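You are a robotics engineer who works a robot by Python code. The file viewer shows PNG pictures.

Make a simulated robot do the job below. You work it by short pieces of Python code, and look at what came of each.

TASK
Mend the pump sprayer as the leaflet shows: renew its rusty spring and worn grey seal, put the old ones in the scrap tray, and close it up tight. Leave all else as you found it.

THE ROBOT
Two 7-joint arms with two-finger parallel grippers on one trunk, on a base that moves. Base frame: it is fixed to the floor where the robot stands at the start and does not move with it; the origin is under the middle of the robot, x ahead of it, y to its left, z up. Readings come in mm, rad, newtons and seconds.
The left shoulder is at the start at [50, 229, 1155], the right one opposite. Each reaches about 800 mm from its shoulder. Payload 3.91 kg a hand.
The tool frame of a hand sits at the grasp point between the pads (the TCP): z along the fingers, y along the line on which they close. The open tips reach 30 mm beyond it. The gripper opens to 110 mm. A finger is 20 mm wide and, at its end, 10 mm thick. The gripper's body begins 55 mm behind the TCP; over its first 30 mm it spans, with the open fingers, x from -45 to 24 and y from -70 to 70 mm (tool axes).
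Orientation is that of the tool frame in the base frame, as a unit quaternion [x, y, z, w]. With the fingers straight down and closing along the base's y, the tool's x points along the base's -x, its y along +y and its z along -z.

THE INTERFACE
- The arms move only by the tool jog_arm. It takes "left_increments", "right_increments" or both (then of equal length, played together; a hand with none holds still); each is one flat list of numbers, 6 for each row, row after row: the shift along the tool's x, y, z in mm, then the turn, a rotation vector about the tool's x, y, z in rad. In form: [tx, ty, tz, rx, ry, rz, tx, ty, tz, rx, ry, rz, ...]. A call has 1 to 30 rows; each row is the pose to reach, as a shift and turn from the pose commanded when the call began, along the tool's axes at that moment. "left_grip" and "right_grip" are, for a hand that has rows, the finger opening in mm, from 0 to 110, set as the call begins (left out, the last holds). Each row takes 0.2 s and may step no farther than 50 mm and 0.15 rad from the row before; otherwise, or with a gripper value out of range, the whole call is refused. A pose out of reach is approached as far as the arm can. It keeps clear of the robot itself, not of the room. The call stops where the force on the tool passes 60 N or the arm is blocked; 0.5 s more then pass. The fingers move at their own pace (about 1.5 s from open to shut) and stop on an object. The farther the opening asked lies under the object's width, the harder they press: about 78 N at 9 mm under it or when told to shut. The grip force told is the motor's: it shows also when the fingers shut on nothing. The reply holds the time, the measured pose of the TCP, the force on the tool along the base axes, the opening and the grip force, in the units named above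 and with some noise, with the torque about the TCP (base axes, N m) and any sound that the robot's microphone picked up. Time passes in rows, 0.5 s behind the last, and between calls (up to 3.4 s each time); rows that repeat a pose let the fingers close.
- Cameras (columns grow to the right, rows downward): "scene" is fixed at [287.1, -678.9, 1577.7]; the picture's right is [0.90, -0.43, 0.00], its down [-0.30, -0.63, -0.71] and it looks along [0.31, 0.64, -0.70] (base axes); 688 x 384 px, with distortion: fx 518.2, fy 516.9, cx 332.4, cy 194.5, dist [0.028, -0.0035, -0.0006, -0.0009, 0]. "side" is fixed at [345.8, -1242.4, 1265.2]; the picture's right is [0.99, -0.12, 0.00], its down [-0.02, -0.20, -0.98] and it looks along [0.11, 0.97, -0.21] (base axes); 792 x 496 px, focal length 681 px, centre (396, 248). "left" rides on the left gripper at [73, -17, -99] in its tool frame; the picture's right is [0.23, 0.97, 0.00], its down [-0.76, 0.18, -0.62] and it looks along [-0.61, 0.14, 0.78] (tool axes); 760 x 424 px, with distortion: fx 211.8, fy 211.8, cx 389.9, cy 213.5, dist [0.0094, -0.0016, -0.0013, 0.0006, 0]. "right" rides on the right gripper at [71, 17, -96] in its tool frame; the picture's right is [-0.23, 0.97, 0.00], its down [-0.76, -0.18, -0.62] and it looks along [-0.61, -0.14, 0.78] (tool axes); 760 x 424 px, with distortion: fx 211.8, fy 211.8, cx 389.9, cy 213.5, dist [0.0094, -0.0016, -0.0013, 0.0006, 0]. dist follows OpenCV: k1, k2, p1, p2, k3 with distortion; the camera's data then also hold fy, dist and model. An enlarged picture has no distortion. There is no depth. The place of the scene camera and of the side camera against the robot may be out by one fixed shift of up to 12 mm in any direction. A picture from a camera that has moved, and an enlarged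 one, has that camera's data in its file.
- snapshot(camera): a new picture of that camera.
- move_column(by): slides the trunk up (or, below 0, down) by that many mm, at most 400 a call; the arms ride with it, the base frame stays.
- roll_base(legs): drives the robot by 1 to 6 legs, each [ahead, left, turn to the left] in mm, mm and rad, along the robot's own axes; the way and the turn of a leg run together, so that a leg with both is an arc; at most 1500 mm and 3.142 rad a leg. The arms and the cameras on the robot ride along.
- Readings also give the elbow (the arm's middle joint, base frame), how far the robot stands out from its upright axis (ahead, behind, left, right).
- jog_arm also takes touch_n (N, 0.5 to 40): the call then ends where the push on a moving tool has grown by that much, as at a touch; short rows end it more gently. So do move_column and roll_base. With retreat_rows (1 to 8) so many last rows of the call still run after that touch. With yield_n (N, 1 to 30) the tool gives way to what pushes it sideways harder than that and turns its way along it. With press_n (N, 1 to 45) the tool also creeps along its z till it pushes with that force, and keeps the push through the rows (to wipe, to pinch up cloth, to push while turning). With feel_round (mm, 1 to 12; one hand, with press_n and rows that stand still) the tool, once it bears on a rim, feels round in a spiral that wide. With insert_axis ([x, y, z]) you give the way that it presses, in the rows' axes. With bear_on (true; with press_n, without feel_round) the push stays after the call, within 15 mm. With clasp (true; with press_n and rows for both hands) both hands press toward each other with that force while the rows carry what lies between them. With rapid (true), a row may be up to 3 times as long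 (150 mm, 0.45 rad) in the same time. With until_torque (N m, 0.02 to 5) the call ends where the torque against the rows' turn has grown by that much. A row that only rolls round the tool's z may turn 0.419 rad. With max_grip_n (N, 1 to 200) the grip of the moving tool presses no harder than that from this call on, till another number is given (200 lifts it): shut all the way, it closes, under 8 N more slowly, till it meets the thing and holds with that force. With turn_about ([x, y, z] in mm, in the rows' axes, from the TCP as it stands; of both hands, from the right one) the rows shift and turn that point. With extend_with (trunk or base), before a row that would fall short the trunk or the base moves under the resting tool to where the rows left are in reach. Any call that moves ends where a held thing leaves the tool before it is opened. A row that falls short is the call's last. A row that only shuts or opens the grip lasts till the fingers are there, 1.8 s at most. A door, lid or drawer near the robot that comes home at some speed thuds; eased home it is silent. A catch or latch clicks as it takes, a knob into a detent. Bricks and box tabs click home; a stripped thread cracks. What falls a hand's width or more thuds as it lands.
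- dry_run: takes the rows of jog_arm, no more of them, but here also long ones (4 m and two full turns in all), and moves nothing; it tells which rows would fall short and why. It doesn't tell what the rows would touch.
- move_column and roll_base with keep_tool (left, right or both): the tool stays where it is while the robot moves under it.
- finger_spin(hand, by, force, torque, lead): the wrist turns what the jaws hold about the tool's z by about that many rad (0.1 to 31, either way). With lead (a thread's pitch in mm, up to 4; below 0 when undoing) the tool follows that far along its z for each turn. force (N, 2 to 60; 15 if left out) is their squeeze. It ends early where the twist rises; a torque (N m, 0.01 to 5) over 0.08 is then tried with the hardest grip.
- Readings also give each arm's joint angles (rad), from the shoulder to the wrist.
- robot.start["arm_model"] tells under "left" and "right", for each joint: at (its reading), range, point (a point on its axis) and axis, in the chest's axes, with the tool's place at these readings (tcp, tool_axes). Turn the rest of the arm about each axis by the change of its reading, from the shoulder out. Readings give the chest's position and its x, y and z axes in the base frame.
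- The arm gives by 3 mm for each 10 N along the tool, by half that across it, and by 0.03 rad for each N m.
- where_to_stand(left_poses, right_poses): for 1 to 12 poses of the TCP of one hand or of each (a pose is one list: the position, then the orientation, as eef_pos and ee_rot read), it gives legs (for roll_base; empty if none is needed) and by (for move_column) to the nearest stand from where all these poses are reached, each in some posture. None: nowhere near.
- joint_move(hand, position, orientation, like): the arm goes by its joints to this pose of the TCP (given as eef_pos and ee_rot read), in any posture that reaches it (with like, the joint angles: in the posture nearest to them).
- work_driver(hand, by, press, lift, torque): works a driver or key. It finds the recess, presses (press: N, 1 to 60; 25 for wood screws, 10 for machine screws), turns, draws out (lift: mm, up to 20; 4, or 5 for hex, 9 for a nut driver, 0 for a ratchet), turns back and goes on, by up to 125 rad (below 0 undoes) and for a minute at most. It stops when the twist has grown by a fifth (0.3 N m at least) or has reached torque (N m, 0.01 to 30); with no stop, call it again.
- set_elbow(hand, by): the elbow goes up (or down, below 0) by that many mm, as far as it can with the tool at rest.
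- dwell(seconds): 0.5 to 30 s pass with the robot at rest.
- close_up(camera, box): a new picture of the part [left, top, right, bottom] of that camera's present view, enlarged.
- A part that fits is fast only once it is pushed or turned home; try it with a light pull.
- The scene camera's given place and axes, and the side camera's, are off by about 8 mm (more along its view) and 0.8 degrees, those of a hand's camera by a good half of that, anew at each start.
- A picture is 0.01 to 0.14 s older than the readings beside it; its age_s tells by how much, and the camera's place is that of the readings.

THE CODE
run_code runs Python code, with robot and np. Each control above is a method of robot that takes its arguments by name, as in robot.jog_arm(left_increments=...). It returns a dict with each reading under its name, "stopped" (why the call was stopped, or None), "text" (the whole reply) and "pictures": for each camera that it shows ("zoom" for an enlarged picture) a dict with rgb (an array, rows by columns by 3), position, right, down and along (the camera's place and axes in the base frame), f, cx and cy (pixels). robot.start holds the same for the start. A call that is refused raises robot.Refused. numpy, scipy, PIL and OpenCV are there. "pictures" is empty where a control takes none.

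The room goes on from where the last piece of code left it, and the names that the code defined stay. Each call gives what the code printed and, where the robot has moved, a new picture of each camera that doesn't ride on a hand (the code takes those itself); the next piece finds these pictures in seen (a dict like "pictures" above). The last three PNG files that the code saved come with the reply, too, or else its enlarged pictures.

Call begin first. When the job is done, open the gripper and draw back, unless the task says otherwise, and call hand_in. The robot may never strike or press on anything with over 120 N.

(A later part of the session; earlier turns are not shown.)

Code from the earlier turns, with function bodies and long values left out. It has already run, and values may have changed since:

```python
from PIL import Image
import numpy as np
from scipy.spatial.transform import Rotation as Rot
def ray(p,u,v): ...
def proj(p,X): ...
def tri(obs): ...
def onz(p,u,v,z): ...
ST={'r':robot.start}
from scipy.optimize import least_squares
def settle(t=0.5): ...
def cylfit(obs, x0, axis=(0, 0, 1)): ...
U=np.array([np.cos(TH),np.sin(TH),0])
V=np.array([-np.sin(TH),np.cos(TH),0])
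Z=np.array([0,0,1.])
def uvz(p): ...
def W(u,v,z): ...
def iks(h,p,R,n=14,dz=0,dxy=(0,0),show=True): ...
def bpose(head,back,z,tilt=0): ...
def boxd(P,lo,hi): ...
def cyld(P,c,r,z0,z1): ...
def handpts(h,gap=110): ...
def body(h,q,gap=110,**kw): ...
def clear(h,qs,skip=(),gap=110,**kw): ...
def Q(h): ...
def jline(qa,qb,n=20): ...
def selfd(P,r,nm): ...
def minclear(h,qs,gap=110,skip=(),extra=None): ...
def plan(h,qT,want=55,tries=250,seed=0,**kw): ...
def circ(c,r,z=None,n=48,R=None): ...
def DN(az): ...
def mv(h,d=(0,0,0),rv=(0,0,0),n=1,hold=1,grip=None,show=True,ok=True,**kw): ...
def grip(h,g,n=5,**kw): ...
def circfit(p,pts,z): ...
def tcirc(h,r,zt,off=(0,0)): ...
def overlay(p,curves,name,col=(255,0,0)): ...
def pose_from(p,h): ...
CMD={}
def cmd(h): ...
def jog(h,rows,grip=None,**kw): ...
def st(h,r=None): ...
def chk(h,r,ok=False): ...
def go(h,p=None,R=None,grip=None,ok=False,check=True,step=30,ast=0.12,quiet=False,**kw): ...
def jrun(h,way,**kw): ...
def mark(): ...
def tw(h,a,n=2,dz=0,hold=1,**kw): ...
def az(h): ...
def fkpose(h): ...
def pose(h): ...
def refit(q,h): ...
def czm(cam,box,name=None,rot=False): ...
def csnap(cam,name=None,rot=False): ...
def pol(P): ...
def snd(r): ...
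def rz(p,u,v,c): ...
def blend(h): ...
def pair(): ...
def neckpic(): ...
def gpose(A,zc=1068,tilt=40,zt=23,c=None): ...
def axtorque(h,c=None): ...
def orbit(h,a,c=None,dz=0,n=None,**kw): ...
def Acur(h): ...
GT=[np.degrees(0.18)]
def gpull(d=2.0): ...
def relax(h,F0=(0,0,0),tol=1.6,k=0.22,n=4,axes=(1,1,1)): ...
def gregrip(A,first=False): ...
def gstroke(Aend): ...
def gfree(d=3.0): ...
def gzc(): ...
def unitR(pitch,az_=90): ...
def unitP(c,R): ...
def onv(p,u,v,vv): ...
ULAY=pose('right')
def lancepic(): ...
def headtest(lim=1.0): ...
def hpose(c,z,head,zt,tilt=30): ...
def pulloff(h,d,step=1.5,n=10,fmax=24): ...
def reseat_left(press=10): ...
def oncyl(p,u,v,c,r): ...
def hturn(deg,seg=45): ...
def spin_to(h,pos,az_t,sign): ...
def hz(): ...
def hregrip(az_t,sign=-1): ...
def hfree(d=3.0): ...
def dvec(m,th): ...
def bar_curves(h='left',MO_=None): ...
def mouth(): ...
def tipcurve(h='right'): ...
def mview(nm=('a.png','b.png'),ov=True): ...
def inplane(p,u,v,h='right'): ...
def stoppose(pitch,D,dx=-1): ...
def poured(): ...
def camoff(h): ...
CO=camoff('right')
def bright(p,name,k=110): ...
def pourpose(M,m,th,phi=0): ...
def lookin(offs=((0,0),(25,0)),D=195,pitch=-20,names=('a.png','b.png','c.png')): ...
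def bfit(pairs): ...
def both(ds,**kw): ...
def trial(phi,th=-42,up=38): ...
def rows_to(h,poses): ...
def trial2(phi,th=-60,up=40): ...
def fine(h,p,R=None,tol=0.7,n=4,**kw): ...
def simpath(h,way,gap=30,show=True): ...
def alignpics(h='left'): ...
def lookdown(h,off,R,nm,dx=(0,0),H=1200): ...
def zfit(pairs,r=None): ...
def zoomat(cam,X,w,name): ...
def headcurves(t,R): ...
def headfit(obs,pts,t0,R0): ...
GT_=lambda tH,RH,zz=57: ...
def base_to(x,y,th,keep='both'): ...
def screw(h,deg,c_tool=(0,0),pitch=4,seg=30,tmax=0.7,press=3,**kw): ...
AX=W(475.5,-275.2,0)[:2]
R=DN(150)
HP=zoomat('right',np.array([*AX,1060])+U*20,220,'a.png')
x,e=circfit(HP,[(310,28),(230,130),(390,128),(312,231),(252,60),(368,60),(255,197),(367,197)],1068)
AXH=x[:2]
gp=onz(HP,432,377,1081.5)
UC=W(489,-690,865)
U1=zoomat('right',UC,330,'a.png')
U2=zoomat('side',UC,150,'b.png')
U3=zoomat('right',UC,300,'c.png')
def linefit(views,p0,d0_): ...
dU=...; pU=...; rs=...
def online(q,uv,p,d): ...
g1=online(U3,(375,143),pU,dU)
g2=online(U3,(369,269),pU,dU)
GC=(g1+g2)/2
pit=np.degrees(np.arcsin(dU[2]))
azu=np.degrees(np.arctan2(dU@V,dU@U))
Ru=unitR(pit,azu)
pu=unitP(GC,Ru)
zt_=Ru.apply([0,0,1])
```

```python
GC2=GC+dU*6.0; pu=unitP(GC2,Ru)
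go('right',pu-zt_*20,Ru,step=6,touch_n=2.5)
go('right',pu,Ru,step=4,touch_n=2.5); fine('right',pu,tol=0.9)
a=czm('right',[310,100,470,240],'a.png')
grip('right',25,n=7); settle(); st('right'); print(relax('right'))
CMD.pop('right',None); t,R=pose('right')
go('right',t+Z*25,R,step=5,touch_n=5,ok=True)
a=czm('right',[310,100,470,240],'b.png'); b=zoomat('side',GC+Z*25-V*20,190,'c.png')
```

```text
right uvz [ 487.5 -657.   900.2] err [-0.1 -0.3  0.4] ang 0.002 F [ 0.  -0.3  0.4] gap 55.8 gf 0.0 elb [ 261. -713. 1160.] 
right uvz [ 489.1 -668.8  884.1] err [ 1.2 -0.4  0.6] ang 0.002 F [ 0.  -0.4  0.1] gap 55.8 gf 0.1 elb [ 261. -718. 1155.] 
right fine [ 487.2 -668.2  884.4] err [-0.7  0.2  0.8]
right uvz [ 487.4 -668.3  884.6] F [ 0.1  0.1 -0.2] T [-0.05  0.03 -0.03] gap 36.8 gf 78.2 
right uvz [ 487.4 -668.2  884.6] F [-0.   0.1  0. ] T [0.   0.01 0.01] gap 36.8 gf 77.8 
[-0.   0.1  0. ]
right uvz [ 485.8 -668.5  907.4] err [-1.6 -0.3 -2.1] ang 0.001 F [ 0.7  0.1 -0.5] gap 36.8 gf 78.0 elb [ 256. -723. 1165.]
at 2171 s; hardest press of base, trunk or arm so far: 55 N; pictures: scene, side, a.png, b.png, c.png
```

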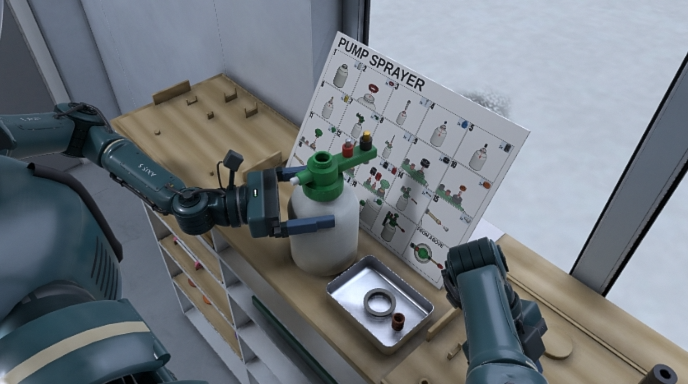

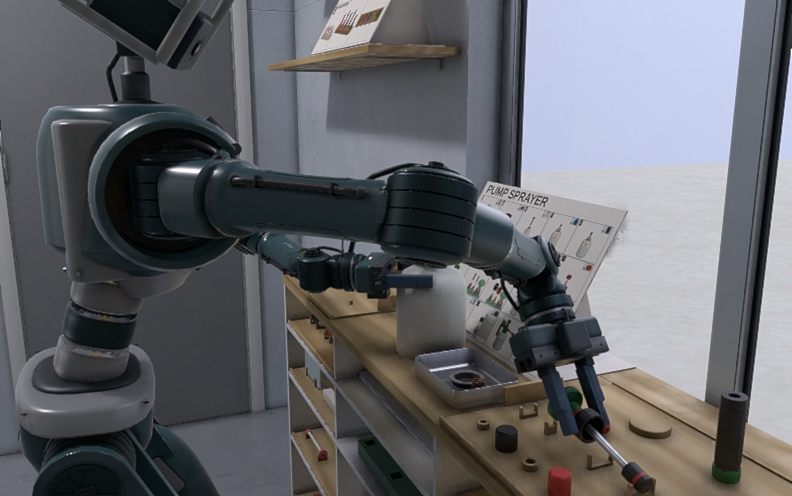

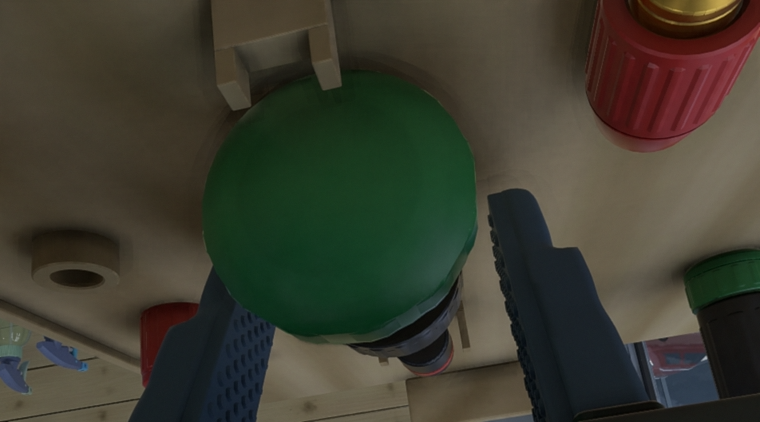

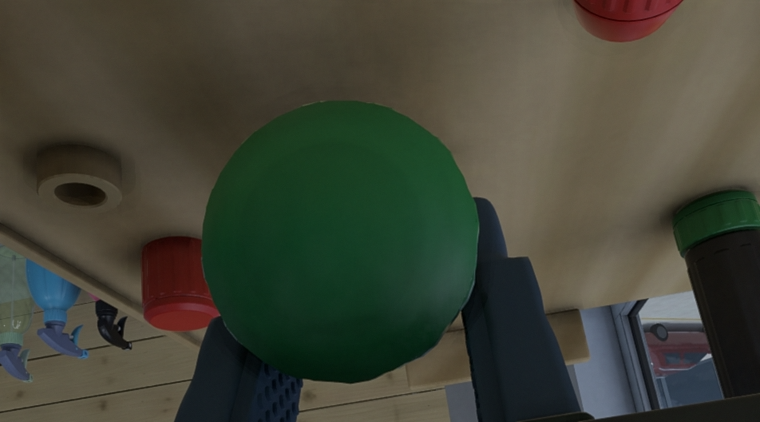

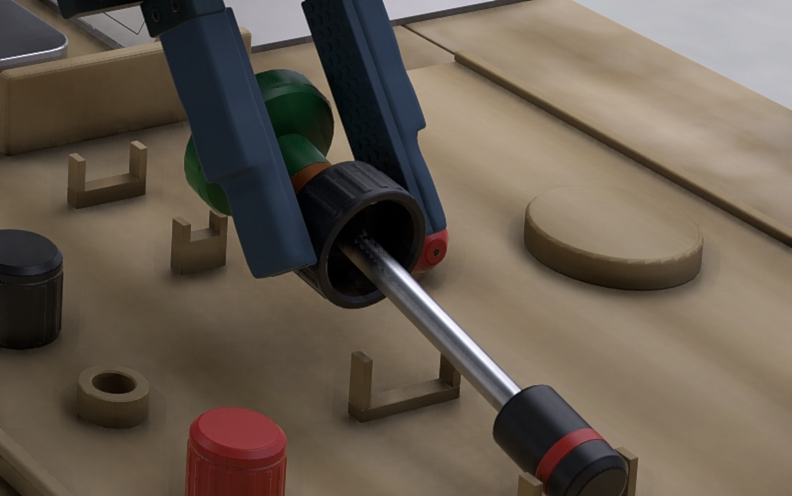

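```python
def goU(c,pitch,az_,**kw):
    R=unitR(pitch,az_); return go('right',unitP(c,R),R,**kw)
goU(W(487,-670,1010),5,90,step=15)
goU(W(480,-620,1080),45,80,step=20,ast=0.08)
goU(W(470,-500,1170),90,70,step=20,ast=0.08); print(Q('right'))
AX=np.array(AXH)
goU([*AX,1200],90,70,step=20)
goU([*AX,1186],90,70,step=7); print(Q('right'))
ps=czm('side',[370,115,500,250],'a.png'); pl=csnap('left','b.png'); pc=zoomat('scene',np.array([*AX,1120]),160,'c.png')
```

```text
right uvz [ 489.4 -658.9 1027.4] err [ 2.4 -0.4  1. ] ang 0.003 F [ 0.  -0.3 -0.6] gap 36.8 gf 77.6 elb [ 249. -726. 1210.] 
right uvz [ 479.5 -619.8 1101.3] err [-0.2  1.9  1.4] ang 0.003 F [ 0.2 -0.  -0.8] gap 36.8 gf 77.6 elb [ 211. -752. 1211.] 
right uvz [ 465.1 -516.3 1180. ] err [ 0.3 -1.9 -2.8] ang 0.008 F [ 0.3 -0.  -0.4] gap 36.8 gf 78.5 elb [ 164. -776. 1195.] 
[ 1.726  1.262 -1.347  1.758 -0.911  1.236 -0.679]
right uvz [ 469.7 -290.9 1214.8] err [-1.1  0.8  1.9] ang 0.006 F [ 0.   0.1 -0.2] gap 36.8 gf 77.8 elb [ 282. -680. 1249.] 
right uvz [ 470.8 -291.6 1199.2] err [-0.1  0.1  0.4] ang 0.005 F [-0.3  0.5 -0.3] gap 36.8 gf 78.1 elb [ 286. -681. 1242.] 
[ 1.845  0.745 -1.443  1.831 -1.208  0.953 -0.099]
at 2185 s; hardest press of base, trunk or arm so far: 55 N; pictures: scene, side, a.png, b.png, c.png
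```

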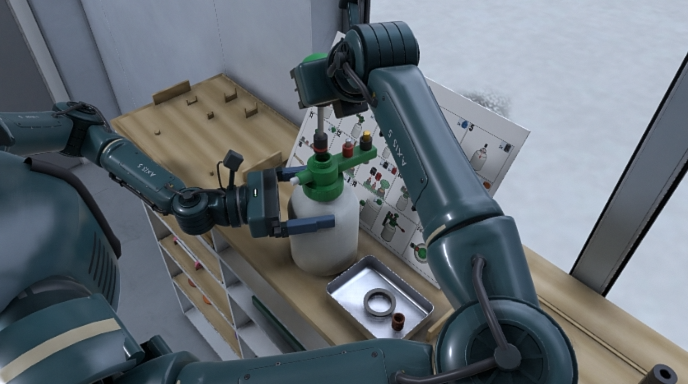

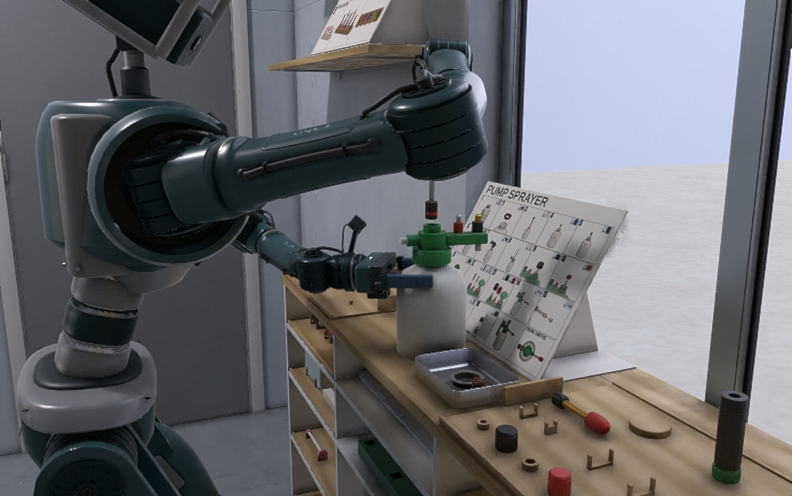

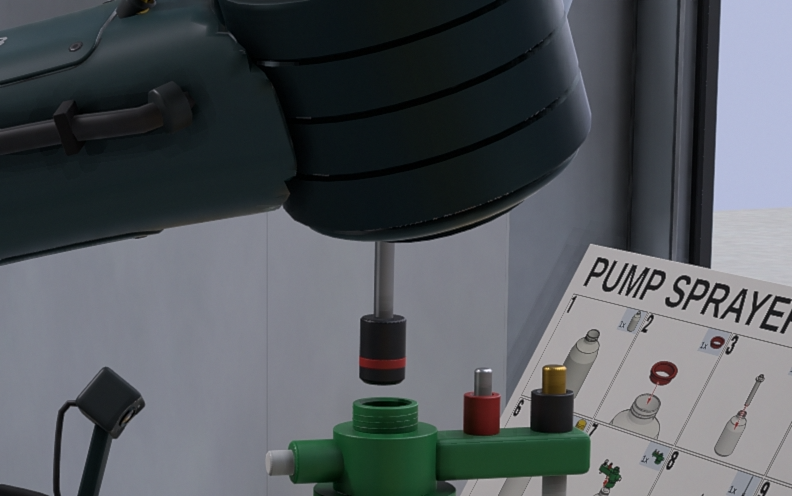

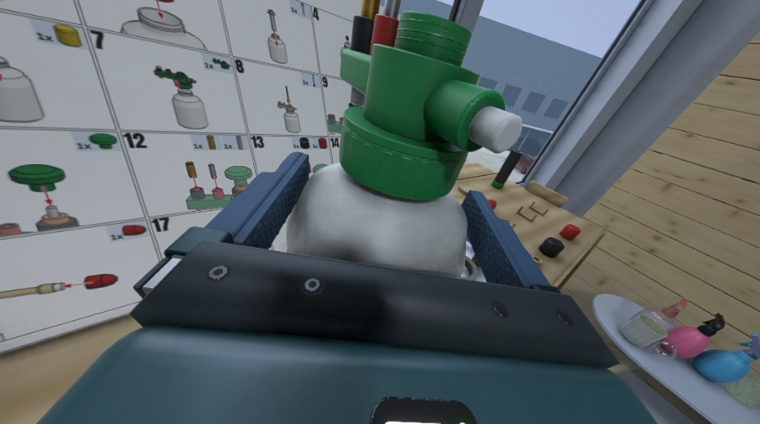

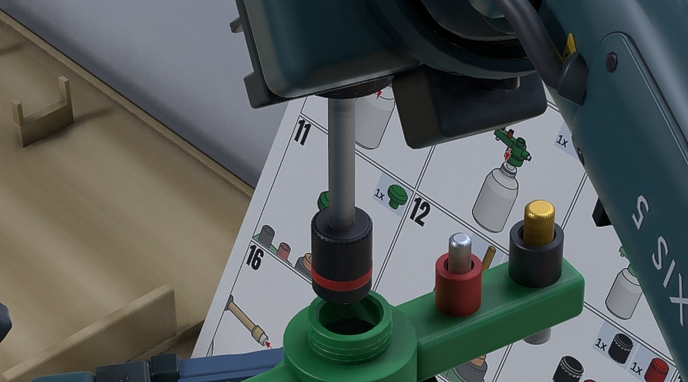

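```python
ps=zoomat('side',np.array([*AX,1080]),60,'a.png'); pc=zoomat('scene',np.array([*AX,1080]),70,'b.png')
pl=czm('left',[370,0,510,78],'c.png')
```

```text
at 2185 s; hardest press of base, trunk or arm so far: 55 N; pictures: a.png, b.png, c.png
```

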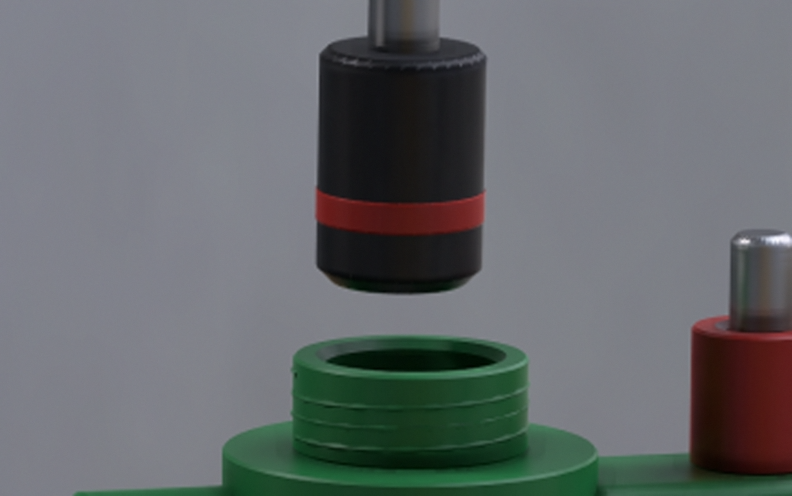

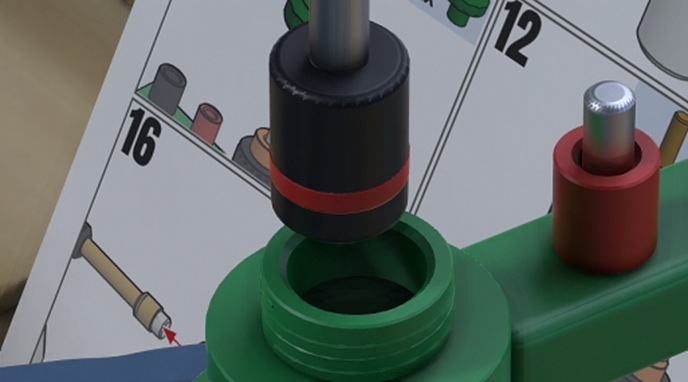

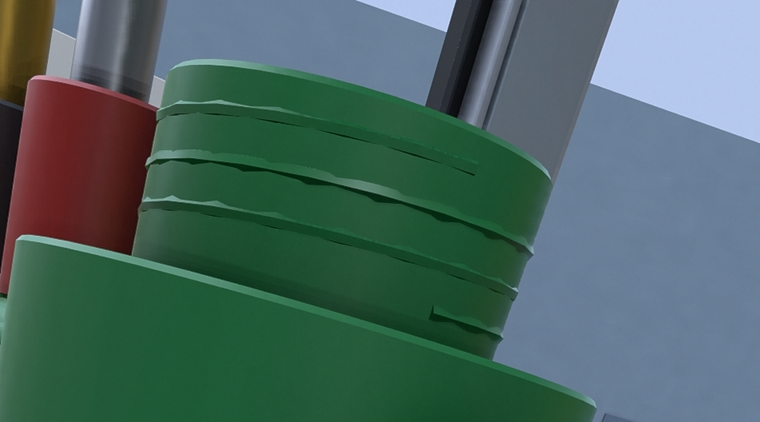

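```python
Pp,e1=tri([(ps,400,205),(pc,339.5,159)]); Pb,e2=tri([(ps,411,354),(pc,357,269)]); print(uvz(Pp),e1,uvz(Pb),e2)
dxy=(Pb-Pp)*[1,1,0]; print(uvz(dxy))
t,R=pose('right'); tgt=t+dxy-Z*(Pp[2]-10-Pb[2]-2.5)
go('right',tgt,R,step=3,touch_n=2); fine('right',tgt,tol=0.7); settle(1)
ps=zoomat('side',np.array([*AX,1080]),60,'a.png'); pc=zoomat('scene',np.array([*AX,1080]),70,'b.png')
pl=czm('left',[370,0,510,78],'c.png')
```

```text
[ 476.4 -274.6 1085.5] [0.1, 0.1] [ 475.6 -279.3 1067.1] [0.3, 0.3]
[-0.8 -4.8 -0. ]
right uvz [ 470.1 -295.  1194.7] err [0.1 1.4 1.4] ang 0.002 F [-0.1 -0.2 -0.4] gap 36.8 gf 78.0 elb [ 285. -684. 1239.] 
right fine [ 469.6 -295.8 1192.9] err [-0.4  0.6 -0.4]
at 2189 s; hardest press of base, trunk or arm so far: 55 N; pictures: scene, side, a.png, b.png, c.png
```

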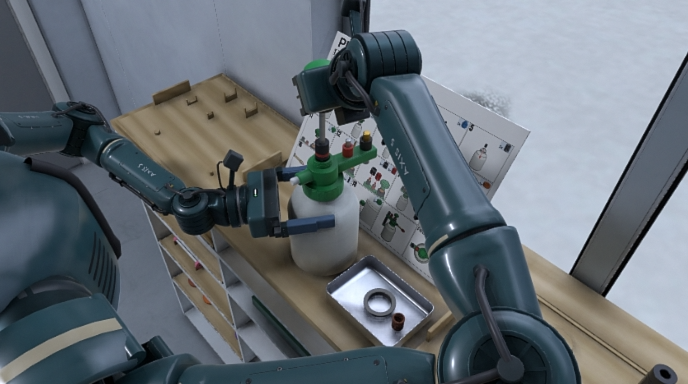

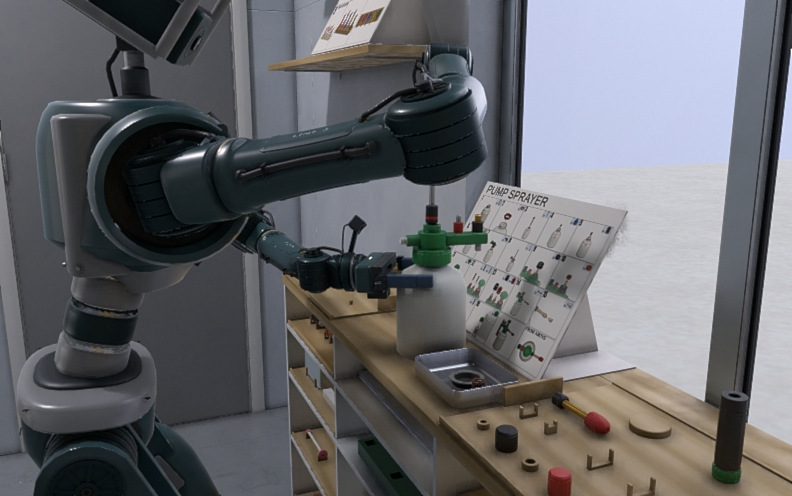

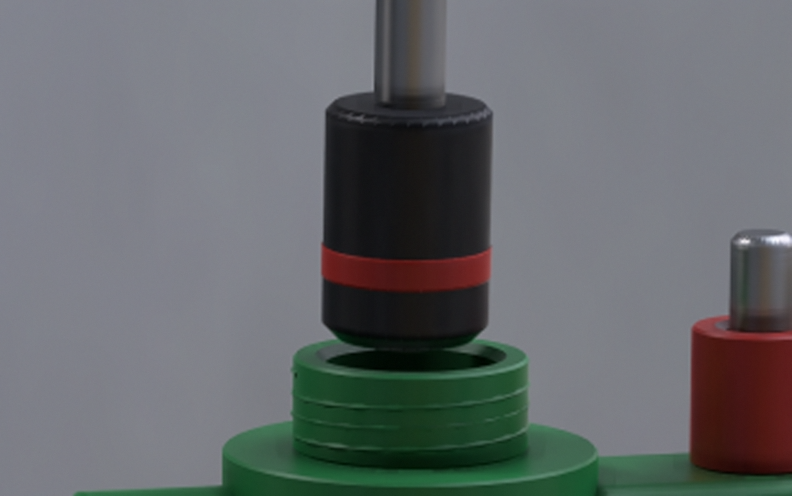

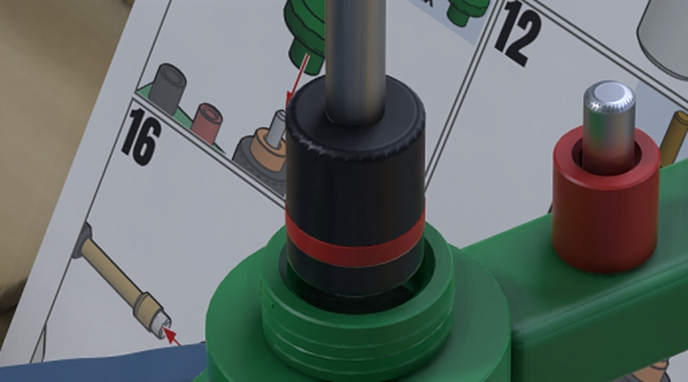

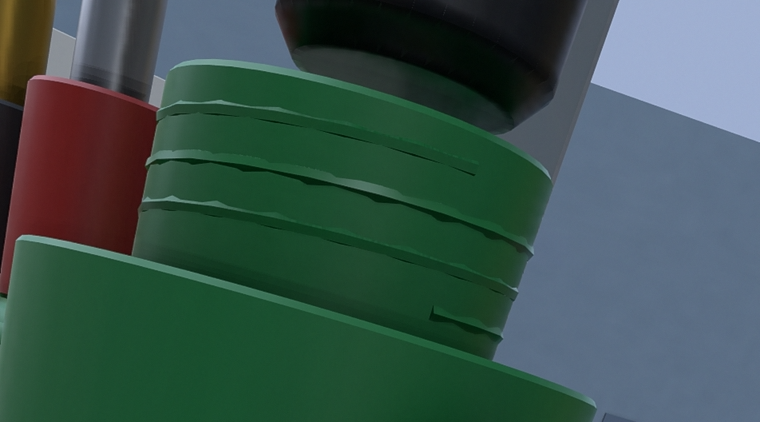

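```python
c1,r1=cylfit([(ps,322,325,0),(ps,489,325,0),(pl,276,12,0),(pl,556,88,0)],AX); c2,r2=cylfit([(ps,293,360,0),(ps,528,360,0),(pl,165,82,0),(pl,551,184,0)],AX)
print(uvz([*c1[:2],0]),c1[2],r1,uvz([*c2[:2],0]),c2[2],r2)
t,R=pose('right'); tgt=t+[*(c2[:2]-c1[:2]),0]; fine('right',tgt,tol=0.6,n=5); settle(0.6)
go('right',tgt-Z*18,R,step=2,touch_n=2)
ps=zoomat('side',np.array([*AX,1090]),90,'a.png'); pl=czm('left',[370,0,510,78],'b.png'); pr_=czm('right',[310,100,470,240],'c.png')
```

```text
[ 475.7 -278.1    0. ] 10.5 [ 0.1  0.1 -0.1 -0.1] [ 477.3 -276.3    0. ] 14.9 [ 0.1  0.1 -0.1 -0.1]
right fine [ 472.3 -292.8 1192.7] err [ 1.1  1.1 -0.3]
right uvz [ 471.3 -292.6 1174.5] err [ 0.1  1.3 -0.5] ang 0.001 F [-0.  -0.2 -0.3] gap 36.8 gf 77.8 elb [ 282. -687. 1232.]
at 2198 s; hardest press of base, trunk or arm so far: 55 N; pictures: scene, side, a.png, b.png, c.png
```

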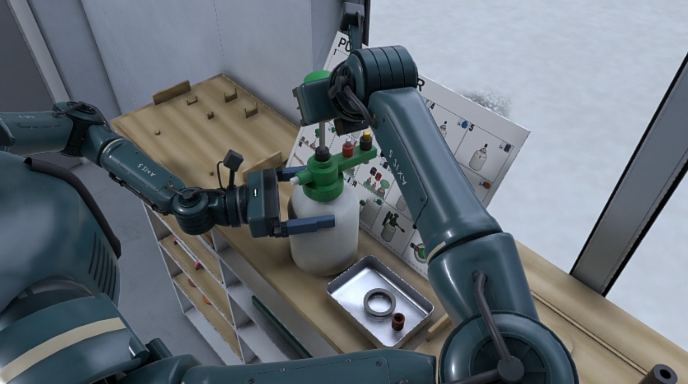

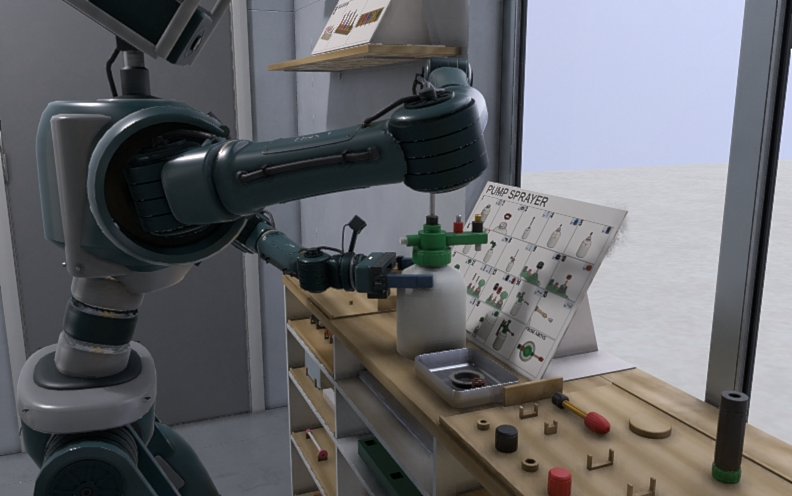

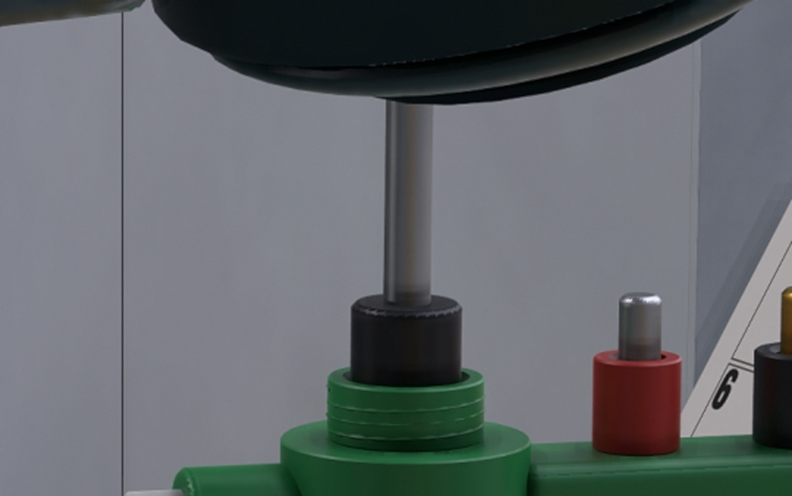

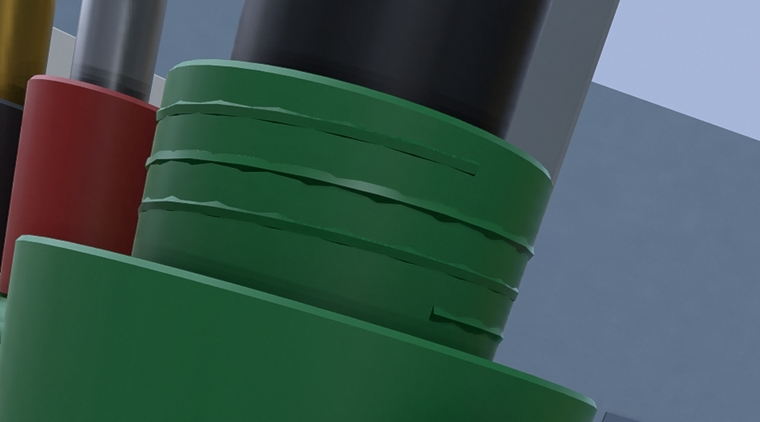

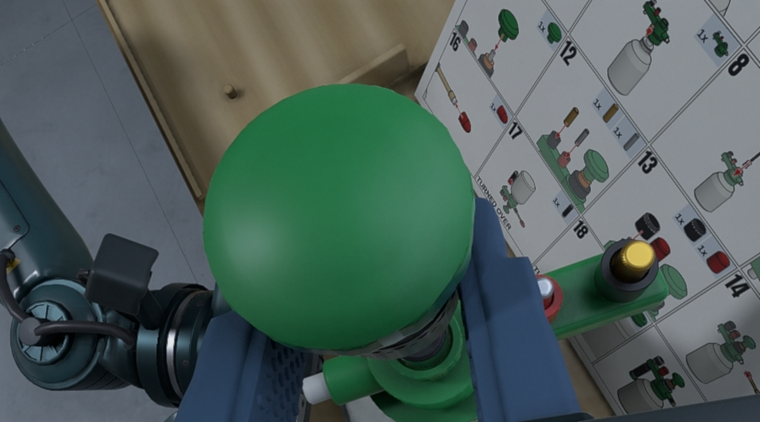

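```python
def cpt(): t,R=pose('right'); return t+20*R.apply([0,0,1])
print(uvz(cpt())); c0=cpt()[:2].copy()
ims=[pr_['rgb']]
for z,a_ in ((1135,66),(1110,62),(1092,60)):
    goU([*c0,z],90,a_,step=4,touch_n=2.5); ims.append(czm('right',[310,100,470,240])['rgb'])
Image.fromarray(np.vstack([np.hstack(ims[:2]),np.hstack(ims[2:])])).save('c.png')
ps=zoomat('side',np.array([*AX,1085]),90,'a.png'); pl=czm('left',[350,0,540,106],'b.png')
```

```text
[ 476.5 -278.3 1161.6]
right uvz [ 471.1 -292.  1149. ] err [0.8 0.3 1.2] ang 0.005 F [ 0.1 -0.1 -1.2] gap 36.8 gf 78.0 elb [ 277. -693. 1229.] 
right uvz [ 470.1 -292.2 1123.3] err [ 0.8 -0.4  0.4] ang 0.002 F [-0.4 -0.1 -0.5] gap 36.8 gf 78.5 elb [ 281. -693. 1223.] 
right uvz [ 469.5 -291.3 1103.6] err [ 0.6  0.2 -1.2] ang 0.003 F [ 0.1 -0.1 -0.6] gap 36.8 gf 78.2 elb [ 279. -692. 1217.]
at 2204 s; hardest press of base, trunk or arm so far: 55 N; pictures: scene, side, c.png, a.png, b.png
```

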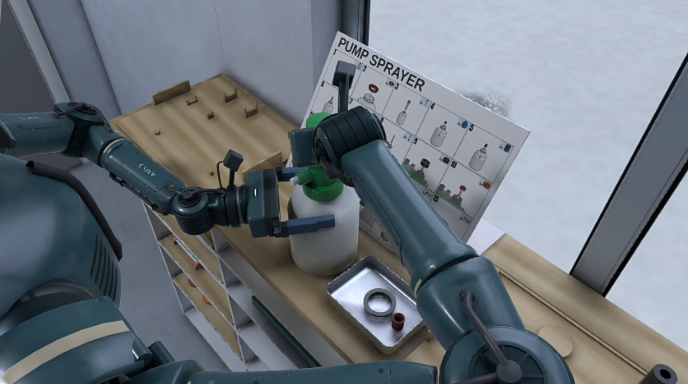

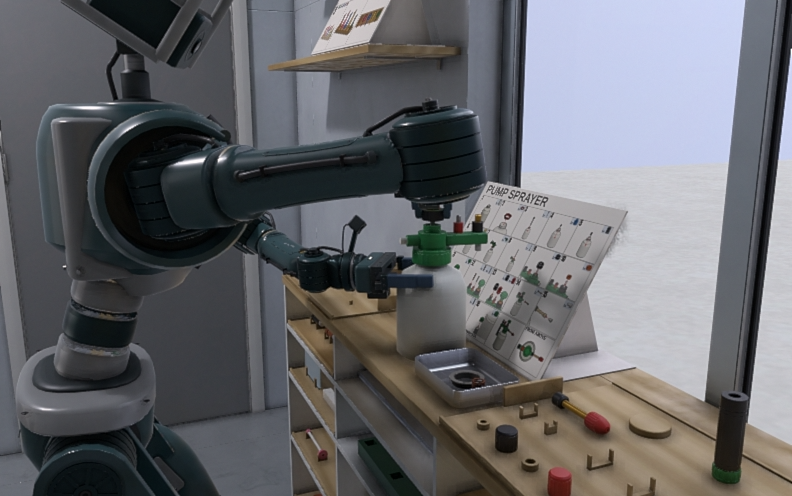

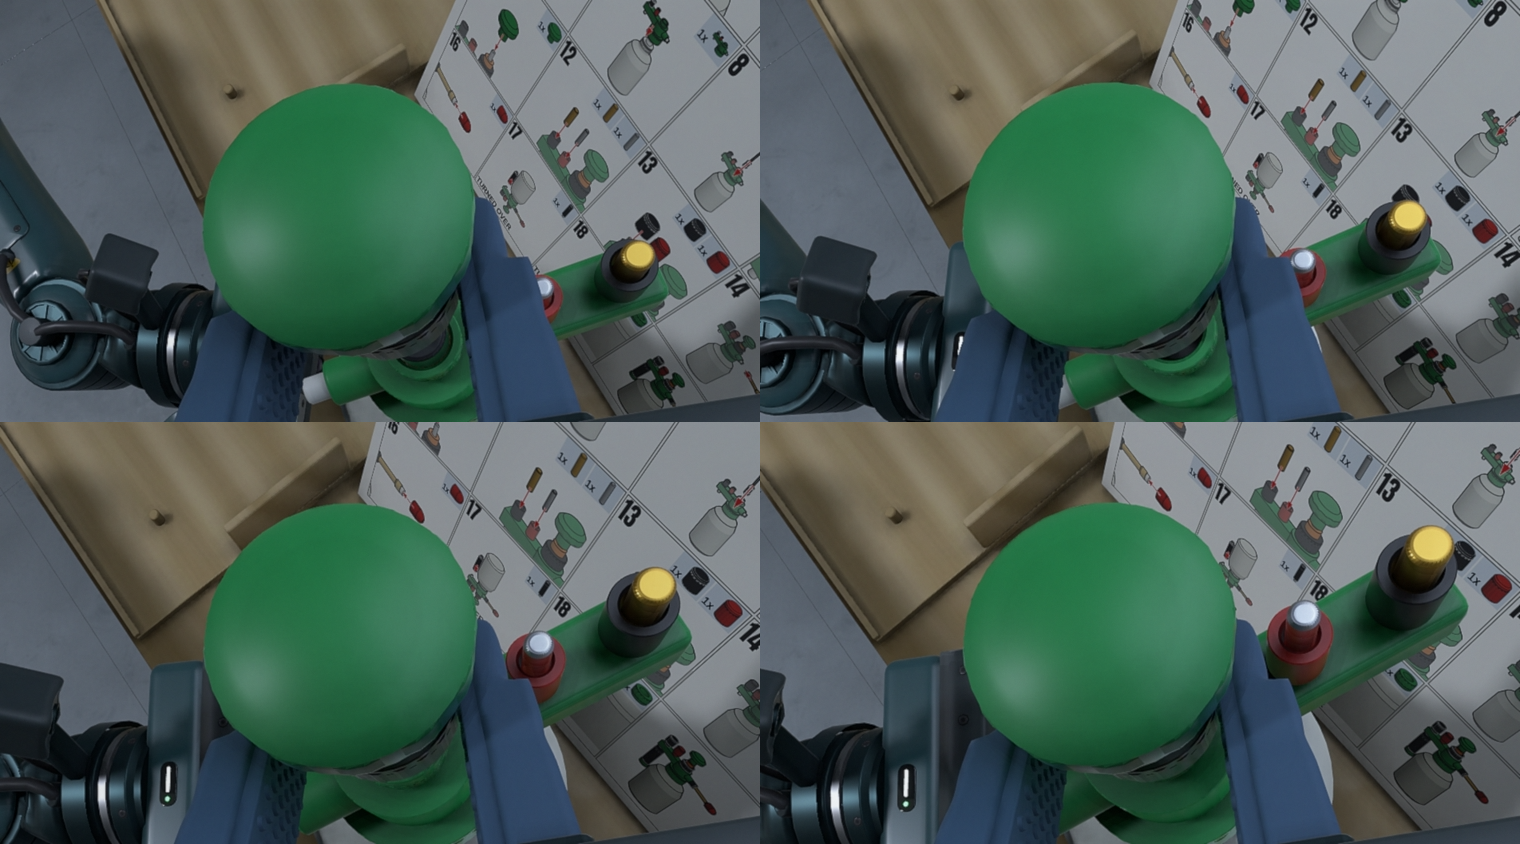

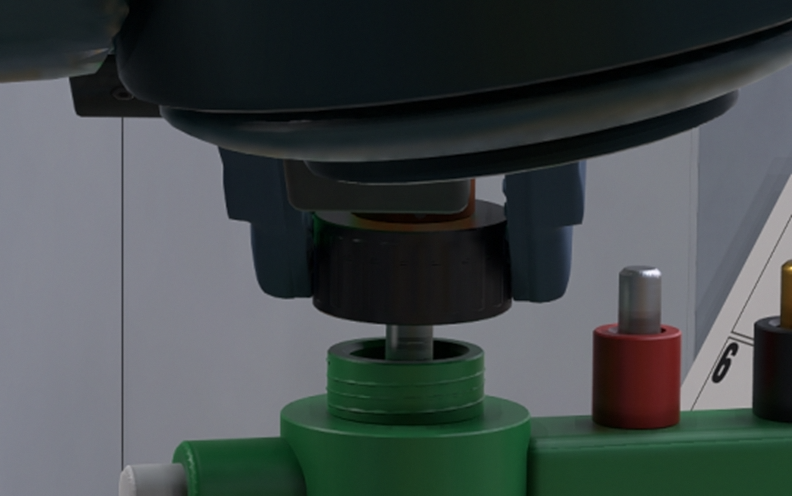

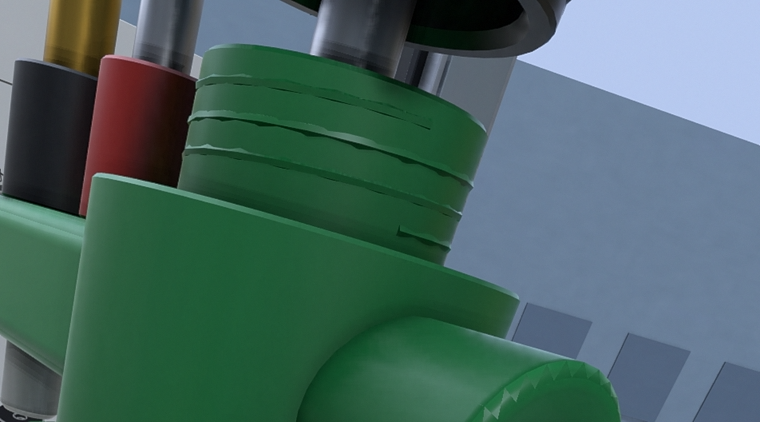

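```python
t,R=pose('right'); tgt=t-dvec(-26,0)*1.1+dvec(64,0)*0.3
fine('right',tgt-Z*5,tol=0.6,n=5)
ps=zoomat('side',np.array([*AX,1075]),70,'a.png'); pl=czm('left',[350,0,540,106]); 
overlay(pl,[circ(AX+[1.2,1.2],19.3,cpt()[2]-16),circ(AX+[1.2,1.2],15,1068)],'b.png')
r=mv('right',-Z*10,n=7,touch_n=3); settle(); st('right'); print(uvz(cpt()))
pl=czm('left',[350,0,540,106]); overlay(pl,[circ(AX+[1.2,1.2],19.3,cpt()[2]-16),circ(AX+[1.2,1.2],24,1055)],'c.png')
```

```text
right fine [ 469.3 -292.1 1098.9] err [ 0.7 -1.5  0.3]
right uvz [ 470.4 -291.6 1096.3] F [ 0.5 -0.4  1.2] T [ 0.    0.01 -0.01] gap 36.8 gf 78.2 STOP stopped in row 5 (right hand): the force on the tool changed by as much as was asked; the 
right uvz [ 470.3 -291.5 1096.3] F [ 0.8 -0.   1.6] T [0. 0. 0.] gap 36.8 gf 77.8 
[ 478.  -278.3 1083.5]
at 2212 s; hardest press of base, trunk or arm so far: 55 N; pictures: scene, side, a.png, b.png, c.png
```

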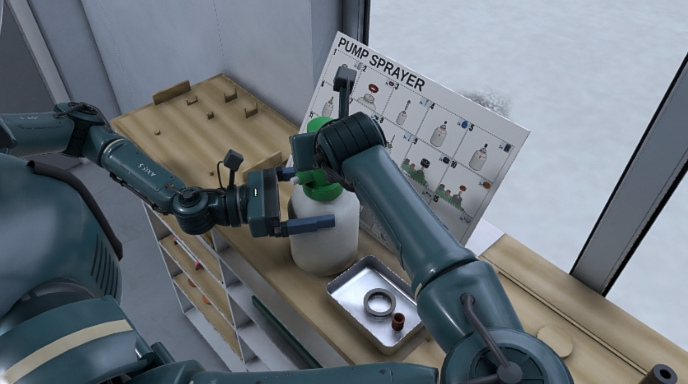

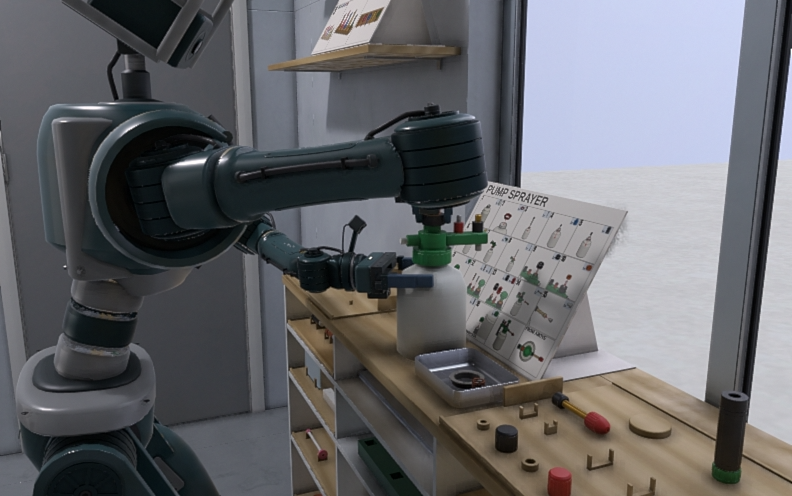

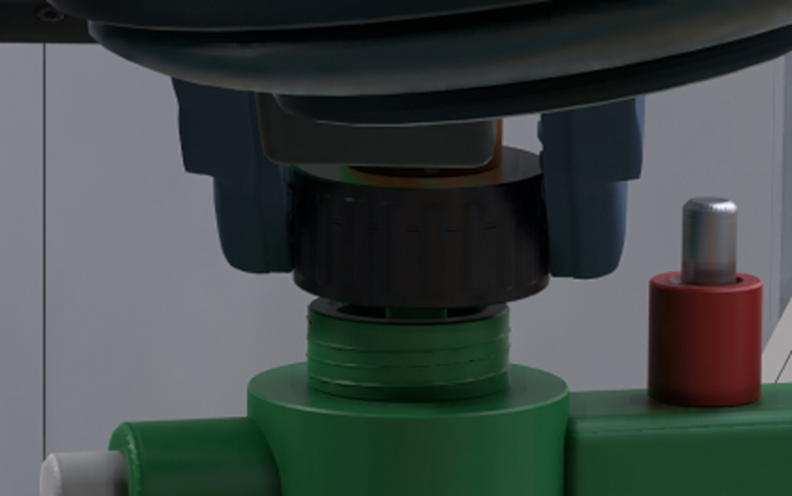

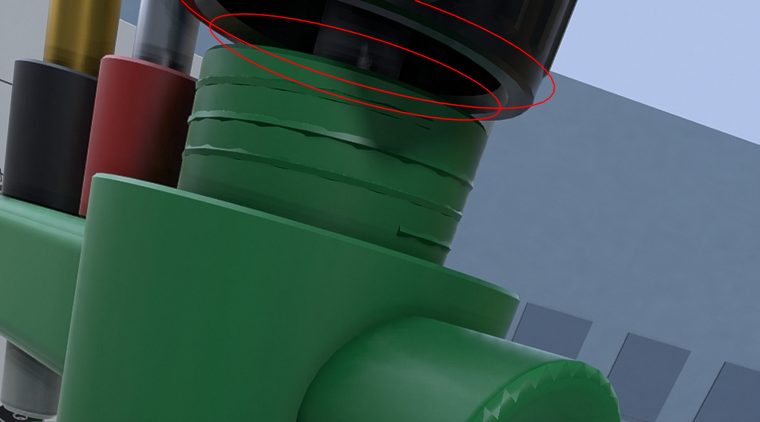

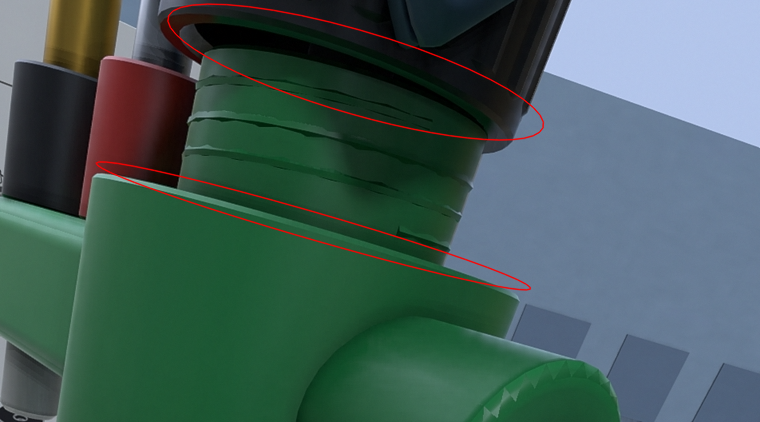

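```python
mv('right',Z*2.0,n=1); settle()
ps=zoomat('side',np.array([*AX,1075]),60); bright(ps,'a.png',150); pl=czm('left',[375,0,505,72]); bright(pl,'b.png',110)
```

```text
right uvz [ 469.5 -292.1 1098.3] F [ 0.2  0.  -0.7] T [-0.03 -0.01 -0.02] gap 36.8 gf 77.9 
Traceback (most recent call last):
  File "code231", line 3, in <module>
    ps=zoomat('side',np.array([*AX,1075]),60); bright(ps,'a.png',150); pl=czm('left',[375,0,505,72]); bright(pl,'b.png',110)
TypeError: zoomat() missing 1 required positional argument: 'name'
at 2213 s; hardest press of base, trunk or arm so far: 55 N; pictures: scene, side
```

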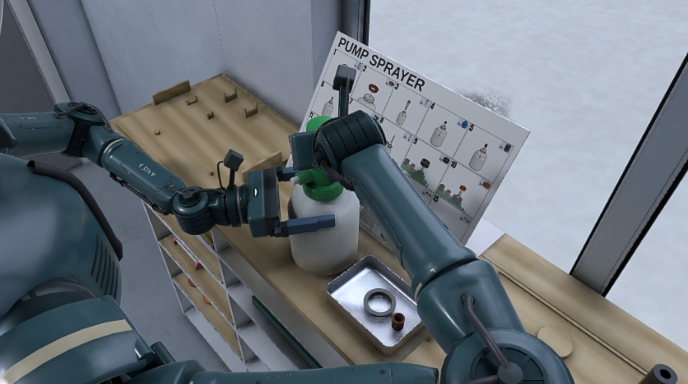

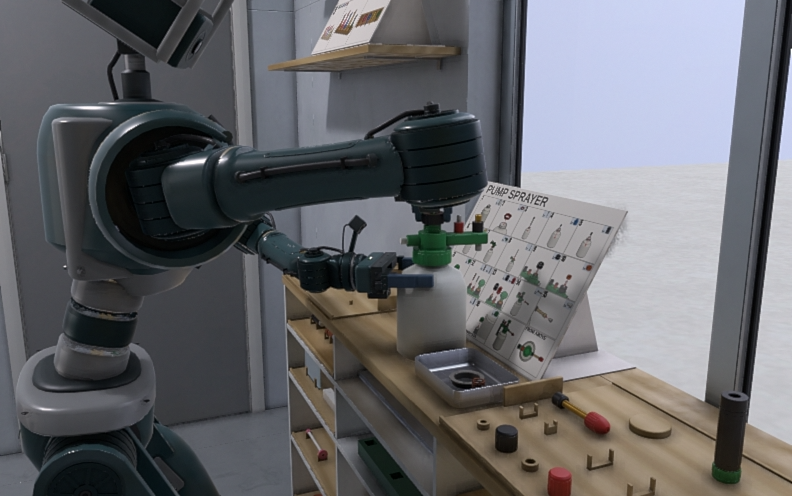

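```python
ps=zoomat('side',np.array([*AX,1075]),60,None); bright(ps,'a.png',150); pl=czm('left',[375,0,505,72]); bright(pl,'b.png',110)
```

```text
at 2213 s; hardest press of base, trunk or arm so far: 55 N; pictures: a.png, b.png
```

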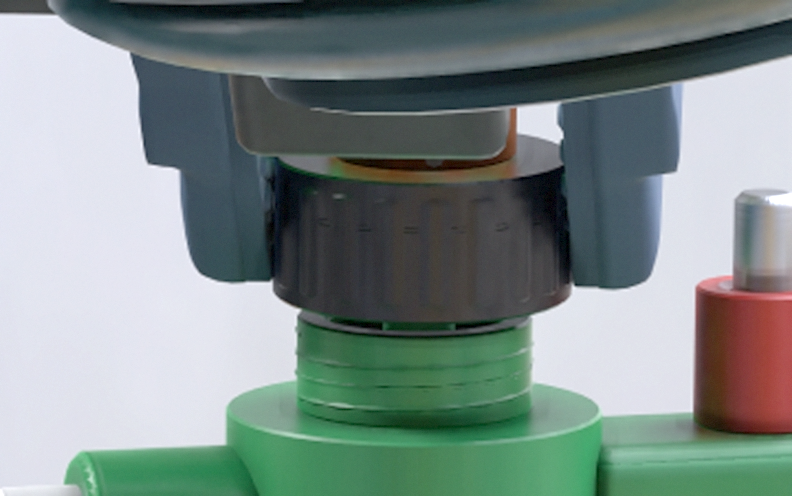

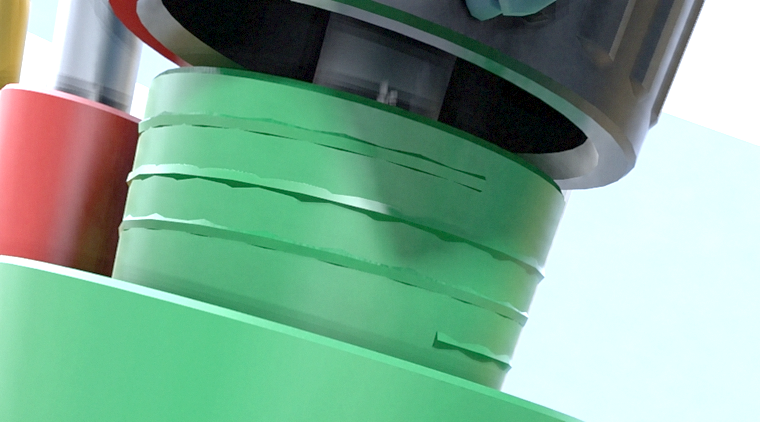

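```python
def rimfit(views,c0,r0,fixr=False,level=False):
    def cur(x): 
        R=Rot.from_rotvec([0,0,0] if level else [x[3],x[4],0]); return circ(x[:3],r0 if fixr else x[5],R=R,n=180),R
    def res(x):
        C,_=cur(x); out=[]
        for q,L in views:
            P=proj(q,C); sc=np.linalg.norm(np.asarray(q['position'])-x[:3])/q['f']; A,B=P[:-1],P[1:]; d=B-A
            for uv in L:
                s=np.clip(((uv-A)*d).sum(1)/(d*d).sum(1),0,1); out.append(np.linalg.norm(A+d*s[:,None]-uv,axis=1).min()*sc*(1 if sc<0.1 else 0.5))
        return out+[x[3]*0.01,x[4]*0.01,(x[5]-r0)*0.05]
    s=least_squares(res,[*c0,0,0,r0],x_scale=[1,1,1,.05,.05,1]); C,R=cur(s.x); return s.x[:3],R,s.x[5],np.abs(s.fun).max().round(2),C
cg,Rgl,rg,e,Cg=rimfit([(pl,[(107,0),(125,30),(160,58),(570,189),(610,181),(635,155),(615,122),(560,83),(470,36),(380,3)]),(ps,[(274,293),(330,313),(420,322),(520,317),(571,296)])],[*AX,1069],19)
cb,Rb,rb,e2,Cb=rimfit([(pl,[(156,76),(220,67),(380,95),(500,148),(563,193)]),(ps,[(298,322),(415,337),(531,324)])],[*AX,1067],14.8,level=True)
print(uvz(cg),uvz(Rgl.apply([0,0,100])),rg,e,'|',uvz(cb),rb,e2)
overlay(pl,[Cg,Cb],'b.png'); overlay(ps,[Cg,Cb],'a.png')
```

```text
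[ 479.1 -276.4 1068.9] [ 0.2 -3.2 99.9] 18.802491171257582 0.21 | [ 478.1 -275.9 1066.1] 14.654524652453647 0.43
at 2213 s; hardest press of base, trunk or arm so far: 55 N; pictures: b.png, a.png
```

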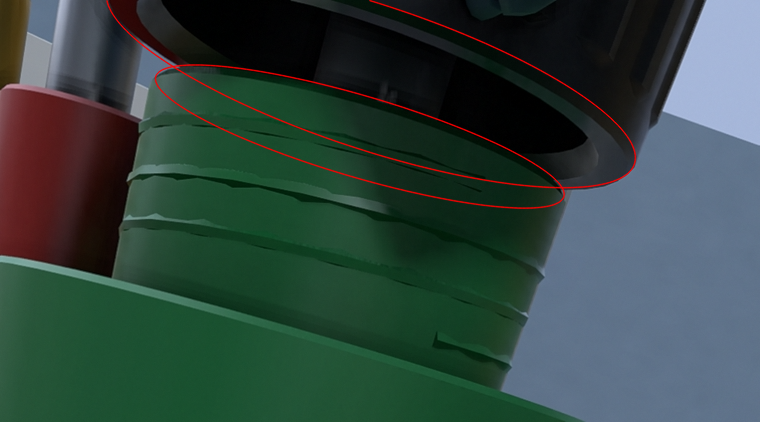

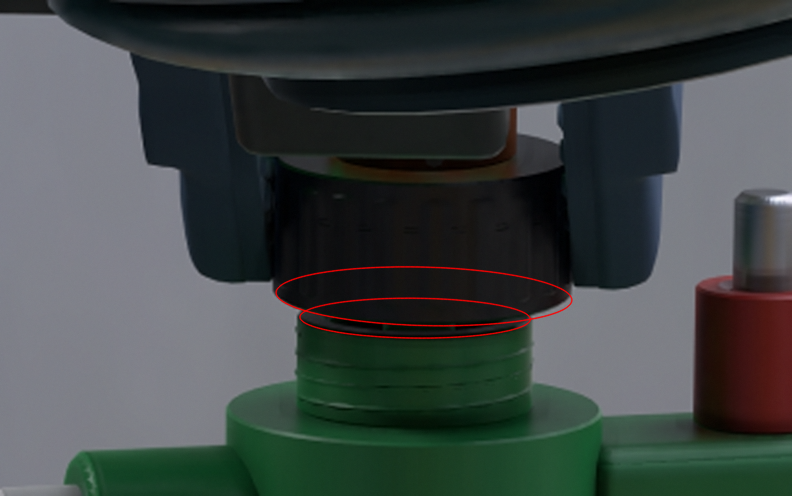

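```python
t,R=pose('right'); Rc=Rgl.inv()
GOFF=R.inv().apply(cg-t); print('rim centre in tool',GOFF)
Rn=Rc*R; tn=np.array([cb[0],cb[1],cg[2]-0.5])-Rn.apply(GOFF)
CMD.pop('right',None); go('right',tn,Rn,step=2); fine('right',tn,tol=0.5,n=6)
for k in range(3):
    r=mv('right',-Z*7,n=6,touch_n=3); settle(); st('right'); print(uvz(cpt()))
    if cpt()[2]<1081.5: break
    F=np.array(ST['r']['right_mean force']); mv('right',np.array([F[0]*0.6,F[1]*0.6,0.5]),n=1,show=False); settle()
ps=zoomat('side',np.array([*AX,1075]),60,None); bright(ps,'a.png',150); pl=czm('left',[375,0,505,72]); bright(pl,'b.png',110)
```

```text
rim centre in tool [-10.72838044   0.4245425   32.96622774]
right uvz [ 468.2 -290.9 1097.3] err [-0.2 -0.4 -1. ] ang 0.001 F [ 0.2  0.2 -0.8] gap 36.8 gf 78.2 elb [ 281. -691. 1218.] 
right fine [ 469.8 -290.1 1099.8] err [1.4 0.5 1.5]
right uvz [ 468.4 -289.3 1093.6] F [ 0.   0.8 -0.3] T [-0.02  0.01 -0.02] gap 36.8 gf 78.1 
right uvz [ 468.4 -289.3 1093.8] F [-0.1  0.1 -0.3] T [0.   0.04 0.01] gap 36.8 gf 77.7 
[ 476.1 -276.4 1080.6]
at 2223 s; hardest press of base, trunk or arm so far: 55 N; pictures: scene, side, a.png, b.png
```

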